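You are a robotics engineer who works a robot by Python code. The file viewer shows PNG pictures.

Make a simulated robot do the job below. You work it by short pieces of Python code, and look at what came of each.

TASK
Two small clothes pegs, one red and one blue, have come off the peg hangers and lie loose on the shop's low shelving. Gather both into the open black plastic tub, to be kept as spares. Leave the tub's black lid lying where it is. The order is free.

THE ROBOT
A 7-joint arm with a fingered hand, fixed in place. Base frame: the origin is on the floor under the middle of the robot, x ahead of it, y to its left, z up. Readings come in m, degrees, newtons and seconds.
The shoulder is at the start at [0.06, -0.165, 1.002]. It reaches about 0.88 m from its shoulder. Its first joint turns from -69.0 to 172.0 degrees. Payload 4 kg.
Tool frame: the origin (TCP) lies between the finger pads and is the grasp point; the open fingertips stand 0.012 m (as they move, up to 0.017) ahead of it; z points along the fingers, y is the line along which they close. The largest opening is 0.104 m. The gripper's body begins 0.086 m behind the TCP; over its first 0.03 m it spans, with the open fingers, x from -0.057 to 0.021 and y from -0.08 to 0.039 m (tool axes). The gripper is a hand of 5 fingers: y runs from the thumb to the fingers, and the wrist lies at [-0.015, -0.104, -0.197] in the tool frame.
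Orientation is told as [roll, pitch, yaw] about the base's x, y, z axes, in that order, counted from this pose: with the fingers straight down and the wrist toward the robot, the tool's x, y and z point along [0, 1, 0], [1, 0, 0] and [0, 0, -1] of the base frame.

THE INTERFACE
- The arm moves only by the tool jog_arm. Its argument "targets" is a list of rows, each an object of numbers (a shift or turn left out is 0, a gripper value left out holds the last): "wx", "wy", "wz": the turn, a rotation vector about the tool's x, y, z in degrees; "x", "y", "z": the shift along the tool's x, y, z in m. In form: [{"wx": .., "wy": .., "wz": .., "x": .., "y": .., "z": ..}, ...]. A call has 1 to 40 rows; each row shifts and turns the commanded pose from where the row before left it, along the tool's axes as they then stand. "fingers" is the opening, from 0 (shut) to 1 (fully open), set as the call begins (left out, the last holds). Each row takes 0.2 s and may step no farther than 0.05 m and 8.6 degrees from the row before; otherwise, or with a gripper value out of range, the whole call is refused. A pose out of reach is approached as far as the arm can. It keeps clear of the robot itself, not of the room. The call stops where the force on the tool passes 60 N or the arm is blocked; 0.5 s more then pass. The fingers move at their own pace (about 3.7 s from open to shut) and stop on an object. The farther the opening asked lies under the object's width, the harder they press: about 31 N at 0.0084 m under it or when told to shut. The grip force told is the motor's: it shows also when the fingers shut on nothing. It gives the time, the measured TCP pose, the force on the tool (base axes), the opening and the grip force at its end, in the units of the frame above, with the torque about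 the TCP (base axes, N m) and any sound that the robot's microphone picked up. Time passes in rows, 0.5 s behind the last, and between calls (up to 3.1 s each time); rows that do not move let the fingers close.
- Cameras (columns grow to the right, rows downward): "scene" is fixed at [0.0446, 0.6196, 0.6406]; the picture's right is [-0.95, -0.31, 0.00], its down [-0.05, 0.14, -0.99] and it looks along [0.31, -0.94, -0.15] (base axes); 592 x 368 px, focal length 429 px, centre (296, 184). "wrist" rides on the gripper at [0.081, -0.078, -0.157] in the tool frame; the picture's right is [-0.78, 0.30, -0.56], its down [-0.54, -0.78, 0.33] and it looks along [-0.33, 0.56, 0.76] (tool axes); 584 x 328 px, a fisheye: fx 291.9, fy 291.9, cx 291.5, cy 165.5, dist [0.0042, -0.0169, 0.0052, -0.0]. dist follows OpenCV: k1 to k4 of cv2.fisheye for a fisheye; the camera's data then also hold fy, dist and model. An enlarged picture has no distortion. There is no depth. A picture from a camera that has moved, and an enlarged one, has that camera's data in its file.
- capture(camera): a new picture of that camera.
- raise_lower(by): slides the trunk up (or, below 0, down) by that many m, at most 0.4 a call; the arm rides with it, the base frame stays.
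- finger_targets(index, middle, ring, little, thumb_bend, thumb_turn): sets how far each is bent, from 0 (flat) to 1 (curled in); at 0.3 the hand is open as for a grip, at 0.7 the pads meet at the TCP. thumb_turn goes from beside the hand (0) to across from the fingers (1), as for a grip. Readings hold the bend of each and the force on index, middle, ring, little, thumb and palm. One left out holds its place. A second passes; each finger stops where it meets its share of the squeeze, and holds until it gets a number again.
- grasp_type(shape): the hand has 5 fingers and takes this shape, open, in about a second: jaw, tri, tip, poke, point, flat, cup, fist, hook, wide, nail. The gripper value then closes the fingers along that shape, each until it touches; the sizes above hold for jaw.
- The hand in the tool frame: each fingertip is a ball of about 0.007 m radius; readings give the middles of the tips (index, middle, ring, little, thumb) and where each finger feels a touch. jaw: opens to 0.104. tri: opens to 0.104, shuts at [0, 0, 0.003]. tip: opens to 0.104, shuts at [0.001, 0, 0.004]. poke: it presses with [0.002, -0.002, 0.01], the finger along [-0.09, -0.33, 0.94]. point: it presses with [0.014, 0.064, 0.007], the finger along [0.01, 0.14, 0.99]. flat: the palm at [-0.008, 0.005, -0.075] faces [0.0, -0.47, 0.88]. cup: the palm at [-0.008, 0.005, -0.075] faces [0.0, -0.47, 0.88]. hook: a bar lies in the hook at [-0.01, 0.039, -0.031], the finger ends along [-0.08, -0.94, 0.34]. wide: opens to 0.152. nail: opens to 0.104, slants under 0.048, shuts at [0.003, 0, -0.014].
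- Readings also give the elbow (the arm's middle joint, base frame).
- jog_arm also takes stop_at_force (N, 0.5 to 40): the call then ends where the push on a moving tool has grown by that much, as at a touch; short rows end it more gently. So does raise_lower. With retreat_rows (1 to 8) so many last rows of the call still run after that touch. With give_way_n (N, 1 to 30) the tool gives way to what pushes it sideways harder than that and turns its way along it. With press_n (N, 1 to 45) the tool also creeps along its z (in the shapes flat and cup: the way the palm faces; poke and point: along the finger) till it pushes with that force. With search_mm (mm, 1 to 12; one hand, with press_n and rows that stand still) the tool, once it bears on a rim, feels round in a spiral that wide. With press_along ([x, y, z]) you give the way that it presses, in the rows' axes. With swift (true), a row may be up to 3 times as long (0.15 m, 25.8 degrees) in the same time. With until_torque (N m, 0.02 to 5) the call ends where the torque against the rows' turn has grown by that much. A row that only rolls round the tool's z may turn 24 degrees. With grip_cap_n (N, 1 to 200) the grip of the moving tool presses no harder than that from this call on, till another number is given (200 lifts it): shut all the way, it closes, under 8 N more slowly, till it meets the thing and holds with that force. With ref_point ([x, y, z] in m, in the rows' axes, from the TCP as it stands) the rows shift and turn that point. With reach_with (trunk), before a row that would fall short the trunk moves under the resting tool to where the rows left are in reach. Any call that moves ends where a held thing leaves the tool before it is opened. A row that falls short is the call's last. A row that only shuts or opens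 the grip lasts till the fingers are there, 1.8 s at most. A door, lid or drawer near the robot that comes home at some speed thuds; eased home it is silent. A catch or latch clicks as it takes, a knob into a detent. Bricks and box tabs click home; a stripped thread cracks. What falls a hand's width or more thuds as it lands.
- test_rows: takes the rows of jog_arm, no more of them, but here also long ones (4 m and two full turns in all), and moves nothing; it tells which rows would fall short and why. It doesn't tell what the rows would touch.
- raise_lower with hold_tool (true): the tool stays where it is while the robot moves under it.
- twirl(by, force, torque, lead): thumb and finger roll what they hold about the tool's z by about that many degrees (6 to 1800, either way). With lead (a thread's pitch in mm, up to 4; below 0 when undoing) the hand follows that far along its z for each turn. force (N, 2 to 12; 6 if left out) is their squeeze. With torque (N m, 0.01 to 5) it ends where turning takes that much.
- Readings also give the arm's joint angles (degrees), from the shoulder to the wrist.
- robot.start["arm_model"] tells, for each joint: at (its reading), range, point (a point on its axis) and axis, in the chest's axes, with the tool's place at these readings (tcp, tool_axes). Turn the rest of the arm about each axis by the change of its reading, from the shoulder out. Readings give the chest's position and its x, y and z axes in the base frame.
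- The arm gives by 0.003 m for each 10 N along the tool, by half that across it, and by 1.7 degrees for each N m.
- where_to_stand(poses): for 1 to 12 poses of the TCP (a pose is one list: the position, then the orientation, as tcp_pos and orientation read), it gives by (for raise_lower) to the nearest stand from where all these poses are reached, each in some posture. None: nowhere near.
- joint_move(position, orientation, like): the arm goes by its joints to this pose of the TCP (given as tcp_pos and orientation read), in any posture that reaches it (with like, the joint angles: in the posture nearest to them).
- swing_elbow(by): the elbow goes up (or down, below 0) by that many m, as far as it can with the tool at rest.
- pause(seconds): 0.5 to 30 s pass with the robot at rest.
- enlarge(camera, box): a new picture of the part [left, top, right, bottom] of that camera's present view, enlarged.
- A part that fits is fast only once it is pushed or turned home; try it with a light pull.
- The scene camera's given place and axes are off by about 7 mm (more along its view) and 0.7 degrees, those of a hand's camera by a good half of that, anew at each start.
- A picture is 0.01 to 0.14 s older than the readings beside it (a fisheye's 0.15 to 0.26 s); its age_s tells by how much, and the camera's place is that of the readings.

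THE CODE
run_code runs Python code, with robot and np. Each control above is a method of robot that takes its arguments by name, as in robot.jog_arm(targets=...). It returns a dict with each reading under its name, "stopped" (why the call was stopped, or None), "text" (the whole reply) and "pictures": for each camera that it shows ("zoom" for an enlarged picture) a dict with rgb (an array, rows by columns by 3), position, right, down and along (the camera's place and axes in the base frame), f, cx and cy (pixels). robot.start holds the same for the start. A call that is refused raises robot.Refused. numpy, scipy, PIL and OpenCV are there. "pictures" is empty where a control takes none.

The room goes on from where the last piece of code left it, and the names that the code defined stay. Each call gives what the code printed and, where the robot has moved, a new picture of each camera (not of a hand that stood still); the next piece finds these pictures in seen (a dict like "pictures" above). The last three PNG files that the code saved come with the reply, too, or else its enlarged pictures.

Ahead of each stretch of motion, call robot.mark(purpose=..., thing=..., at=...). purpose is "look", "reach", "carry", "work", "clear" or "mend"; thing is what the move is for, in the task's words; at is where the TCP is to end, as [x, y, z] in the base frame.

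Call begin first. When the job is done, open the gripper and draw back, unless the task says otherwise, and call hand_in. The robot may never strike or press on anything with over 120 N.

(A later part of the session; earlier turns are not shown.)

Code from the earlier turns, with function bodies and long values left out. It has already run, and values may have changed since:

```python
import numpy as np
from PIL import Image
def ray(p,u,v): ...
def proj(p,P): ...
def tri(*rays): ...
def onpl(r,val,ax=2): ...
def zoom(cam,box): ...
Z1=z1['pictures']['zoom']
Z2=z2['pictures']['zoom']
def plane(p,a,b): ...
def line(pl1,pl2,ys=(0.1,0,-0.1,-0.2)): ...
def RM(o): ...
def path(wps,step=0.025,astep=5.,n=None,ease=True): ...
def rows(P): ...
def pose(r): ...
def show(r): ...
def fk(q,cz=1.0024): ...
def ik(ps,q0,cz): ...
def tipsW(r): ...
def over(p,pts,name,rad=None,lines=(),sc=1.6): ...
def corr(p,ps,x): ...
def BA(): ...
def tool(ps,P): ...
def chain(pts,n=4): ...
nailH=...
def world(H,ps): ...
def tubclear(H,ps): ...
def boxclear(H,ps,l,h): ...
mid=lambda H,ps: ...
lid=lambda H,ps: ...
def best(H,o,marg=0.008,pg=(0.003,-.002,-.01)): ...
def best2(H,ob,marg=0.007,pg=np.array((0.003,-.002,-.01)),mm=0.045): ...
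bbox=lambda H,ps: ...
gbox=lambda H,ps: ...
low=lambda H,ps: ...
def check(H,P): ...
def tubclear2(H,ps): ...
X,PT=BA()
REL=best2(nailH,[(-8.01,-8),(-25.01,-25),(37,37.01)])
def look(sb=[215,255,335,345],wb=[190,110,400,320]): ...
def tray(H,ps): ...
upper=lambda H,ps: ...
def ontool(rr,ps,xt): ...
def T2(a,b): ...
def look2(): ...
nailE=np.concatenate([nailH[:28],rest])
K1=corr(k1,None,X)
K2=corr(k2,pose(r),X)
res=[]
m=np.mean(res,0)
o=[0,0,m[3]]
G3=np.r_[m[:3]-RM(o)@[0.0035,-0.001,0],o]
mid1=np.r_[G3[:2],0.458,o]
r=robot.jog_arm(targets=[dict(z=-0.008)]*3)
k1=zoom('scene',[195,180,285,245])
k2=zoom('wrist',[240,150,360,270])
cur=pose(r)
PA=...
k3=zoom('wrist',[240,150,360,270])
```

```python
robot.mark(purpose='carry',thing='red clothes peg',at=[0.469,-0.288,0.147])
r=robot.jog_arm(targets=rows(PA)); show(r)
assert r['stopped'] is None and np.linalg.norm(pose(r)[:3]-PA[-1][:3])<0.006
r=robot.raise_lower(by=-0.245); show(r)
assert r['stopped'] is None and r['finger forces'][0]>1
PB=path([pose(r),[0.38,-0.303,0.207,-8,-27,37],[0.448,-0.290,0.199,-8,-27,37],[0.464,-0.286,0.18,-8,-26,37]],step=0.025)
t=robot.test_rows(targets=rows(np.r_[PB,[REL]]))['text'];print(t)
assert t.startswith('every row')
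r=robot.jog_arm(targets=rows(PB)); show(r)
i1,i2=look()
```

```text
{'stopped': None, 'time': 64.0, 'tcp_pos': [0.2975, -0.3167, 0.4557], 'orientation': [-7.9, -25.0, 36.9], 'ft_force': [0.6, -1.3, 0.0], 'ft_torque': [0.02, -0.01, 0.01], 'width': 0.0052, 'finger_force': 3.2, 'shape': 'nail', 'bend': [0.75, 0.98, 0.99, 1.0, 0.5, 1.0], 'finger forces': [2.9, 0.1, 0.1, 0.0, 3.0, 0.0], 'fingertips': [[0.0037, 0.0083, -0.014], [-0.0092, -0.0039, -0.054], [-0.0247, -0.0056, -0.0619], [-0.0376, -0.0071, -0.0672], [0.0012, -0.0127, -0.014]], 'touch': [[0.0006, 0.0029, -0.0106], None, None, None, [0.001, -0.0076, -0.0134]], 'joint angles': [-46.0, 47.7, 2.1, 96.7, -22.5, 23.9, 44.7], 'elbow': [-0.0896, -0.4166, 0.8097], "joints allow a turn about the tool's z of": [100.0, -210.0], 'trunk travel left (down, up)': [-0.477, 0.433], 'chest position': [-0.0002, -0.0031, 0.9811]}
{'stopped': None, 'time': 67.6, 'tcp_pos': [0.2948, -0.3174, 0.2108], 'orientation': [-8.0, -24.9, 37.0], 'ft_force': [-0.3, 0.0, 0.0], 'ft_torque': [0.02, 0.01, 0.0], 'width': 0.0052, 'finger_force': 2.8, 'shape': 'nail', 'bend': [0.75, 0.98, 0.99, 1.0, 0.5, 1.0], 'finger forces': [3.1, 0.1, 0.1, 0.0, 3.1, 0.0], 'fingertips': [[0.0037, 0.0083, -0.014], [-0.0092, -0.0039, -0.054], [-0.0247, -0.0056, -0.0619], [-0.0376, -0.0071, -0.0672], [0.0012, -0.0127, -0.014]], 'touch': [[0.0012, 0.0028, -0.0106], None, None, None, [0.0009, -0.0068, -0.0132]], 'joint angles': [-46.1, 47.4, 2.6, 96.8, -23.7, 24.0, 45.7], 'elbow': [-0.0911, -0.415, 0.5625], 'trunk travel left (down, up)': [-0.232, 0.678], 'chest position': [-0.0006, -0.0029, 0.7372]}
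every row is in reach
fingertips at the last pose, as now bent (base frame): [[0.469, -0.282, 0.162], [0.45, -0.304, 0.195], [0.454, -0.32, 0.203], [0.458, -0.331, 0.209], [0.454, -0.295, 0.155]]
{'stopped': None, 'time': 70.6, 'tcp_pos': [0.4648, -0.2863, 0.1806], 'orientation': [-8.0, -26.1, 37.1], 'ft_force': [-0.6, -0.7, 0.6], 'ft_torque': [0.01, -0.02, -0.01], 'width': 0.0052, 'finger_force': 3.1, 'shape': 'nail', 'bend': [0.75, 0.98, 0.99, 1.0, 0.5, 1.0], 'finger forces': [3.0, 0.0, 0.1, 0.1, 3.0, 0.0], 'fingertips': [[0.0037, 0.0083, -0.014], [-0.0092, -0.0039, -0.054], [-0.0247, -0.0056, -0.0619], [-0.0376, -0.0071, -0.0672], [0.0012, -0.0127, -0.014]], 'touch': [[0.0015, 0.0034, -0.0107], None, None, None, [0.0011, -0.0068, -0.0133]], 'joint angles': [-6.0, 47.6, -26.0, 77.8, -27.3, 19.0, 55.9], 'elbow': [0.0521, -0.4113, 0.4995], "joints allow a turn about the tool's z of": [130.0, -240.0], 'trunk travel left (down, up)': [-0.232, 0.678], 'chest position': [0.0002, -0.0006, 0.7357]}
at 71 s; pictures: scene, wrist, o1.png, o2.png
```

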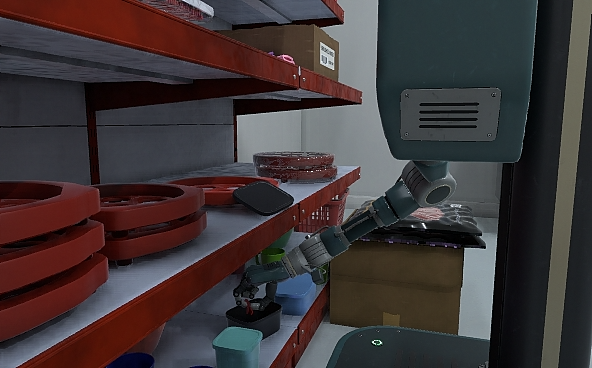

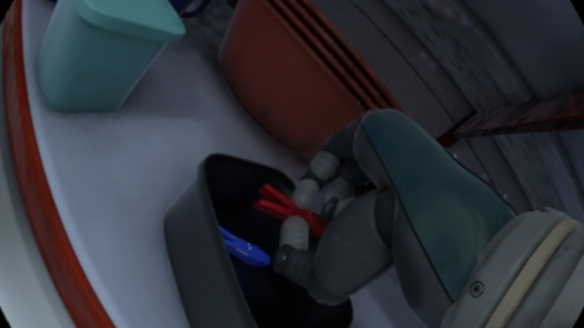

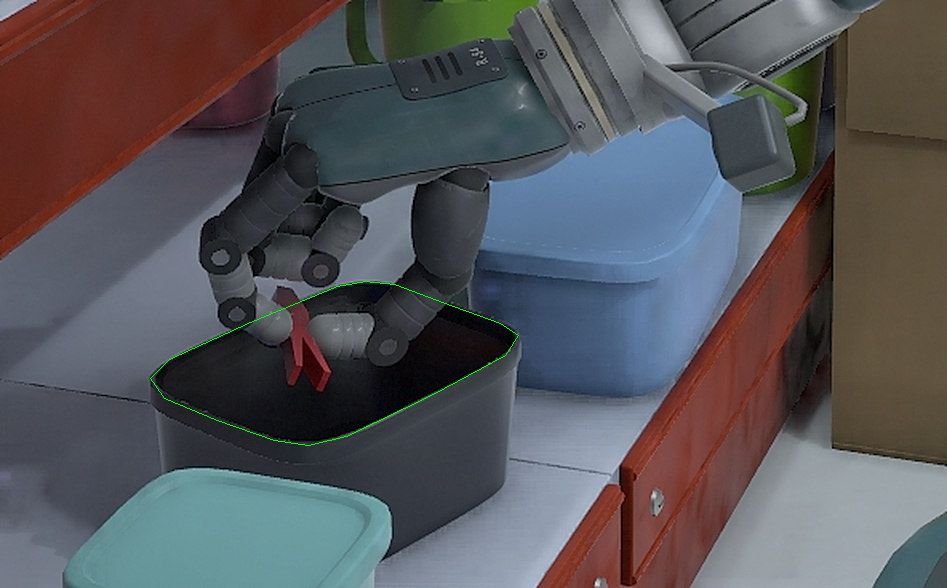

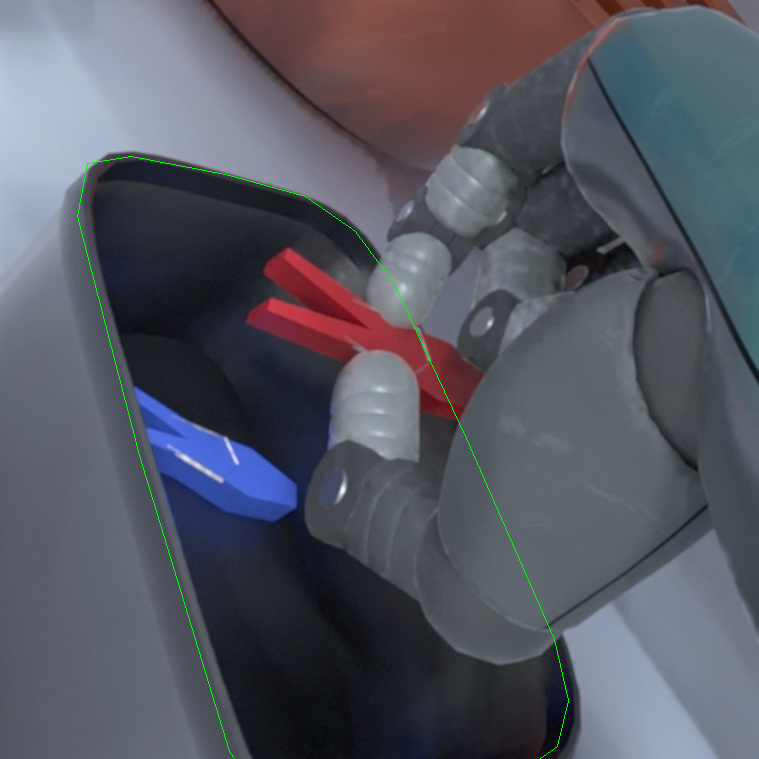

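```python
P=path([pose(r),[0.469,-0.288,0.147,-8,-25,37]],n=4)
r=robot.jog_arm(targets=rows(P)); show(r)
if r['stopped'] is None:
    robot.mark(purpose='clear',thing='red clothes peg',at=[0.469,-0.288,0.147])
    r=robot.jog_arm(targets=[dict(z=0)],fingers=0.185); show(r)
i1,i2=look()
```

```text
{'stopped': None, 'time': 71.8, 'tcp_pos': [0.4695, -0.2881, 0.1459], 'orientation': [-8.0, -24.7, 36.9], 'ft_force': [-1.1, -0.7, 0.3], 'ft_torque': [-0.01, 0.01, 0.0], 'width': 0.0052, 'finger_force': 3.1, 'shape': 'nail', 'bend': [0.75, 0.98, 0.99, 1.0, 0.5, 1.0], 'finger forces': [3.0, 0.0, 0.1, 0.0, 3.1, 0.1], 'fingertips': [[0.0037, 0.0083, -0.014], [-0.0092, -0.0039, -0.054], [-0.0247, -0.0056, -0.0619], [-0.0376, -0.0071, -0.0672], [0.0012, -0.0127, -0.014]], 'touch': [[0.0008, 0.0038, -0.0108], None, None, None, [0.001, -0.0069, -0.0135]], 'joint angles': [-2.0, 43.5, -28.0, 69.2, -28.4, 22.2, 53.9], 'elbow': [0.0677, -0.3906, 0.4839], "joints allow a turn about the tool's z of": [120.0, -240.0], 'trunk travel left (down, up)': [-0.232, 0.678], 'chest position': [0.0003, -0.0005, 0.7357]}
{'stopped': None, 'time': 73.3, 'tcp_pos': [0.4695, -0.2881, 0.1461], 'orientation': [-8.0, -24.7, 36.9], 'ft_force': [0.4, 0.3, -0.2], 'mean force': [0.01, -0.18, 0.09], 'ft_torque': [0.03, -0.01, -0.01], 'width': 0.0193, 'finger_force': 0.1, 'shape': 'nail', 'bend': [0.72, 0.93, 0.96, 0.97, 0.5, 1.0], 'finger forces': [0.0, 0.0, 0.1, 0.1, 0.1, 0.0], 'fingertips': [[0.0034, 0.0168, -0.0127], [-0.009, -0.0043, -0.0473], [-0.0249, -0.0075, -0.0559], [-0.0366, -0.0075, -0.0643], [0.0021, -0.0182, -0.015]], 'joint angles': [-2.1, 43.5, -28.0, 69.3, -28.4, 22.1, 53.9], 'elbow': [0.0677, -0.3906, 0.4839], "joints allow a turn about the tool's z of": [120.0, -240.0], 'trunk travel left (down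, up)': [-0.232, 0.678], 'chest position': [0.0003, -0.0005, 0.7357]}
at 73 s; pictures: scene, wrist, o1.png, o2.png
```

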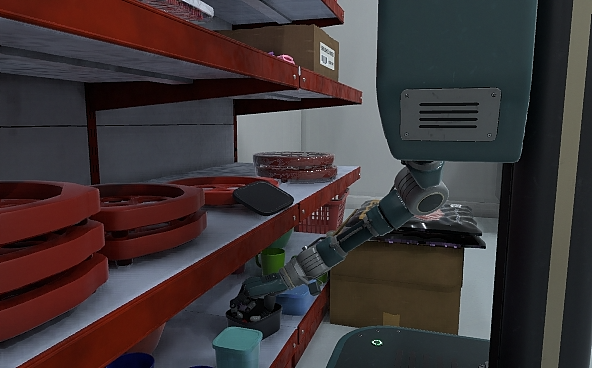

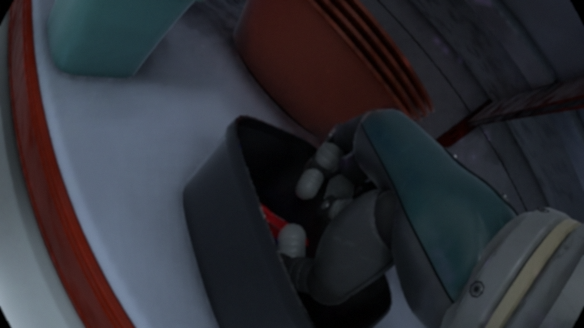

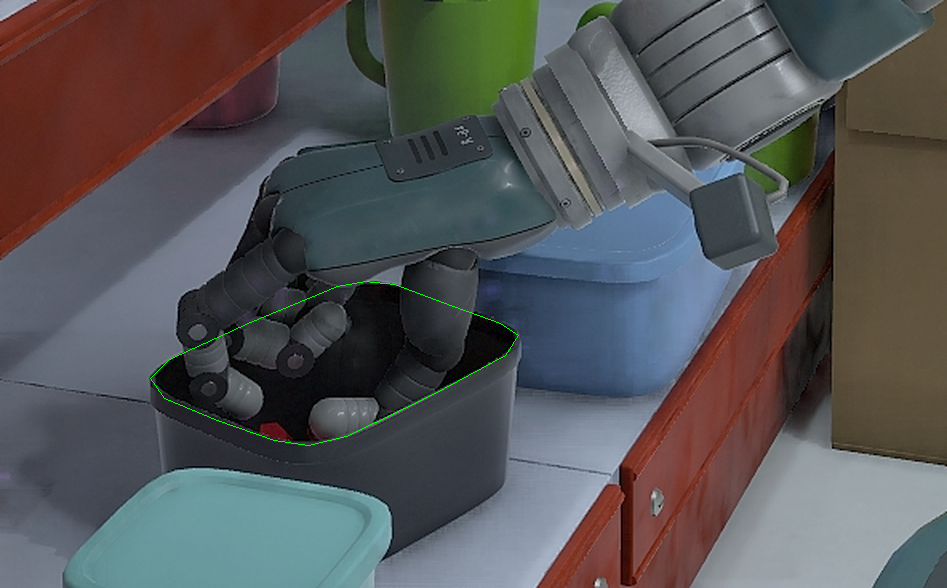

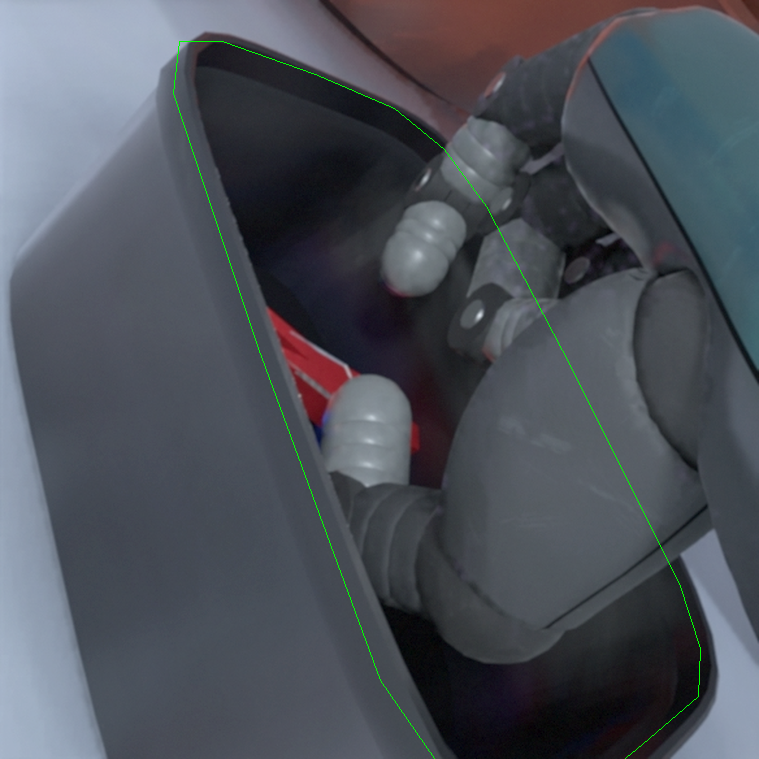

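```python
robot.mark(purpose='clear',thing='red clothes peg',at=[0.265,-0.305,0.26])
P=path([pose(r),[0.464,-0.287,0.18,-8,-26,37],[0.45,-0.290,0.199,-8,-27,37]],n=5)
r=robot.jog_arm(targets=rows(P)); show(r)
i1,i2=look()
```

```text
{'stopped': None, 'time': 74.8, 'tcp_pos': [0.4509, -0.2917, 0.1996], 'orientation': [-7.9, -26.9, 36.9], 'ft_force': [-0.6, 0.4, 0.3], 'ft_torque': [0.01, 0.02, 0.01], 'width': 0.0193, 'finger_force': 0.1, 'shape': 'nail', 'bend': [0.72, 0.93, 0.95, 0.96, 0.5, 1.0], 'finger forces': [0.0, 0.0, 0.0, 0.0, 0.0, 0.1], 'fingertips': [[0.0034, 0.0168, -0.0127], [-0.009, -0.0043, -0.0473], [-0.0249, -0.007, -0.0553], [-0.036, -0.0079, -0.0625], [0.0021, -0.0182, -0.015]], 'joint angles': [-11.0, 50.1, -22.6, 83.1, -25.0, 18.1, 55.0], 'elbow': [0.0362, -0.4214, 0.5135], "joints allow a turn about the tool's z of": [140.0, -230.0], 'trunk travel left (down, up)': [-0.232, 0.678], 'chest position': [0.0002, -0.0006, 0.7357]}
at 75 s; pictures: scene, wrist, o1.png, o2.png
```

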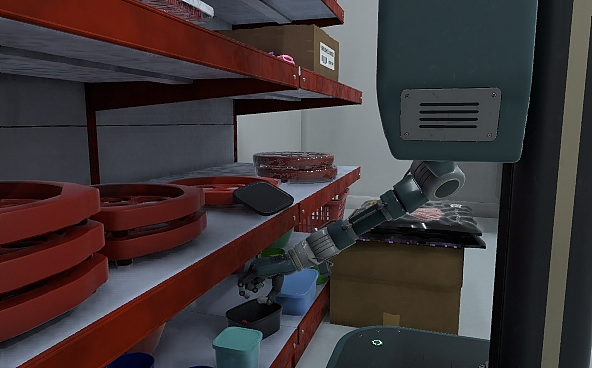

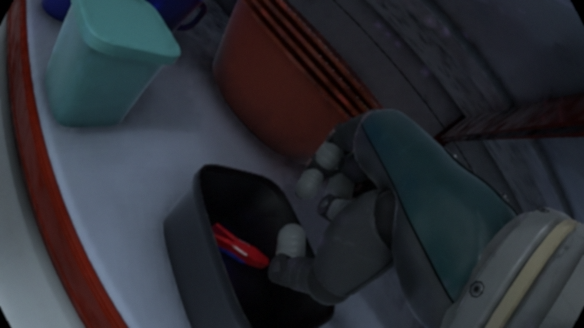

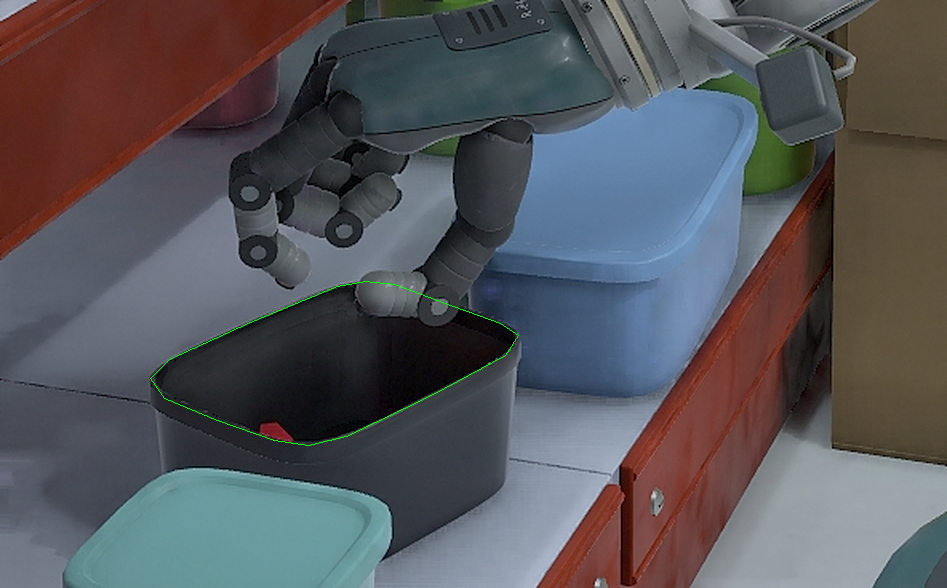

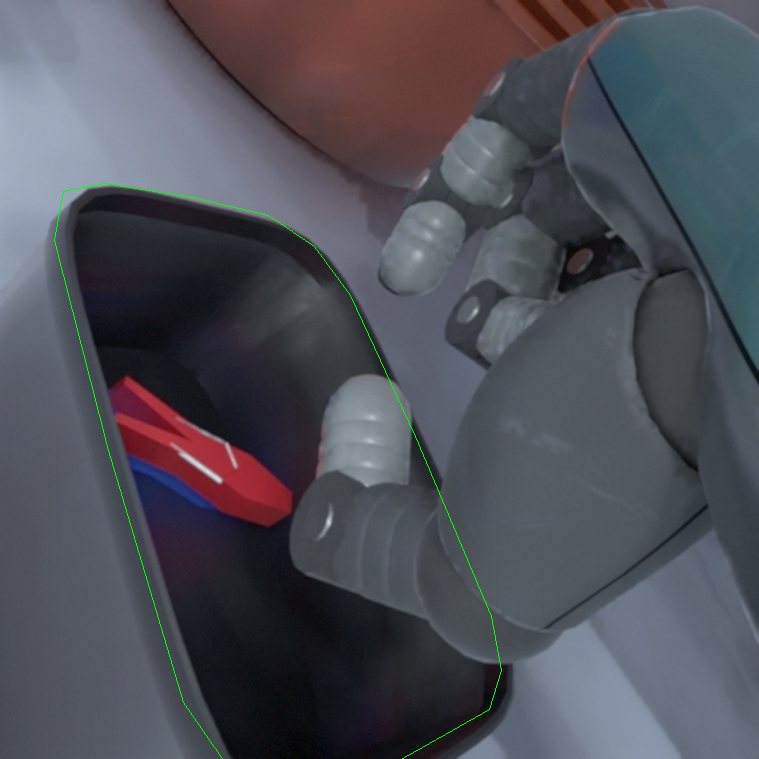

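```python
P1=path([pose(r),[0.40,-0.298,0.209,-8,-27,37],[0.35,-0.303,0.222,-6,-25,35]],n=5)
P2=path([P1[-1],[0.272,-0.305,0.26,-3,-20,28]],n=12)
print([round(min(float(f(nailH,ps)) for ps in np.r_[P1,P2]),3) for f in (mid,bbox,tubclear2)])
t=robot.test_rows(targets=rows(np.r_[P1,P2[1:]]))['text'];print(t)
assert t.startswith('every row')
robot.mark(purpose='clear',thing='red clothes peg',at=[0.272,-0.305,0.26])
r=robot.jog_arm(targets=rows(P1))
assert r['stopped'] is None
r=robot.jog_arm(targets=rows(P2),fingers=1); show(r)
n1=zoom('scene',[180,170,310,260]);n2=zoom('scene',[190,240,350,368])
Image.fromarray(np.vstack([np.hstack([Z1['rgb'],n1['rgb']]),np.hstack([Z2['rgb'],n2['rgb']])])).save('o1.png')
```

```text
[0.023, 0.057, 0.013]
every row is in reach
fingertips at the last pose, as now bent (base frame): [[0.279, -0.294, 0.277], [0.256, -0.318, 0.302], [0.258, -0.335, 0.309], [0.26, -0.346, 0.316], [0.25, -0.311, 0.267]]
{'stopped': None, 'time': 79.1, 'tcp_pos': [0.2696, -0.3028, 0.2593], 'orientation': [-3.5, -20.4, 28.3], 'ft_force': [-0.3, 0.2, -0.2], 'ft_torque': [0.01, 0.02, -0.03], 'width': 0.0968, 'finger_force': 0.0, 'shape': 'nail', 'bend': [0.31, 0.93, 0.95, 0.96, 0.33, 0.99], 'finger forces': [0.0, 0.0, 0.1, 0.1, 0.0, 0.0], 'fingertips': [[0.0001, 0.0578, 0.0027], [-0.009, -0.0043, -0.0473], [-0.0249, -0.007, -0.0553], [-0.036, -0.0079, -0.0625], [0.0004, -0.0593, 0.002]], 'joint angles': [-60.8, 51.0, 10.2, 112.7, -20.2, 10.0, 51.9], 'elbow': [-0.1159, -0.4294, 0.6158], "joints allow a turn about the tool's z of": [100.0, -220.0], 'trunk travel left (down, up)': [-0.232, 0.678], 'chest position': [-0.0013, -0.0031, 0.7365]}
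at 79 s; pictures: scene, wrist, o1.png
```

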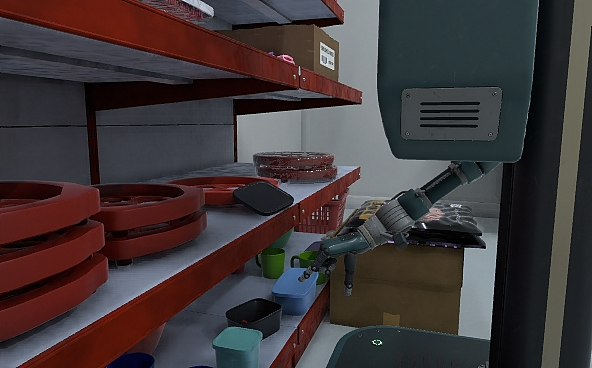

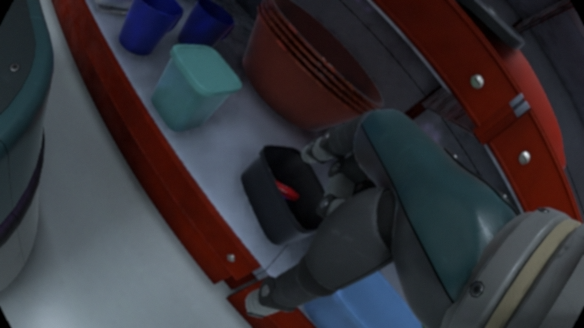

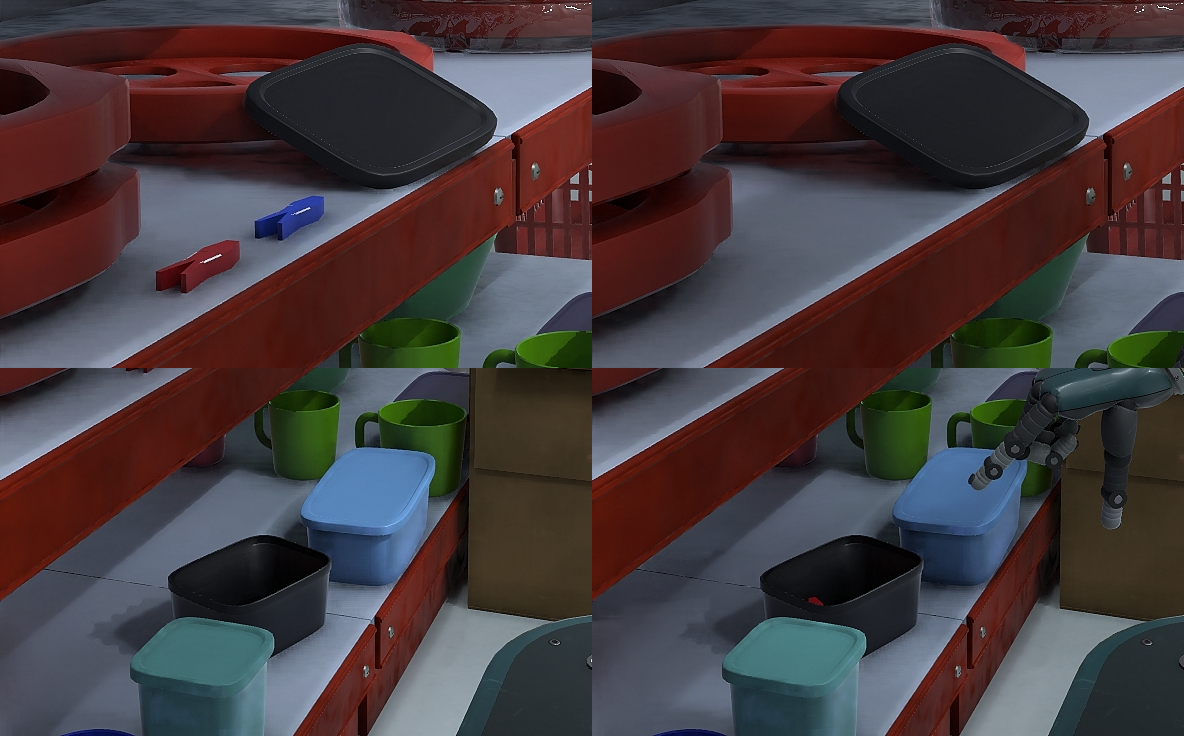

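Request:
hand_in()

```text
Handed in.
```

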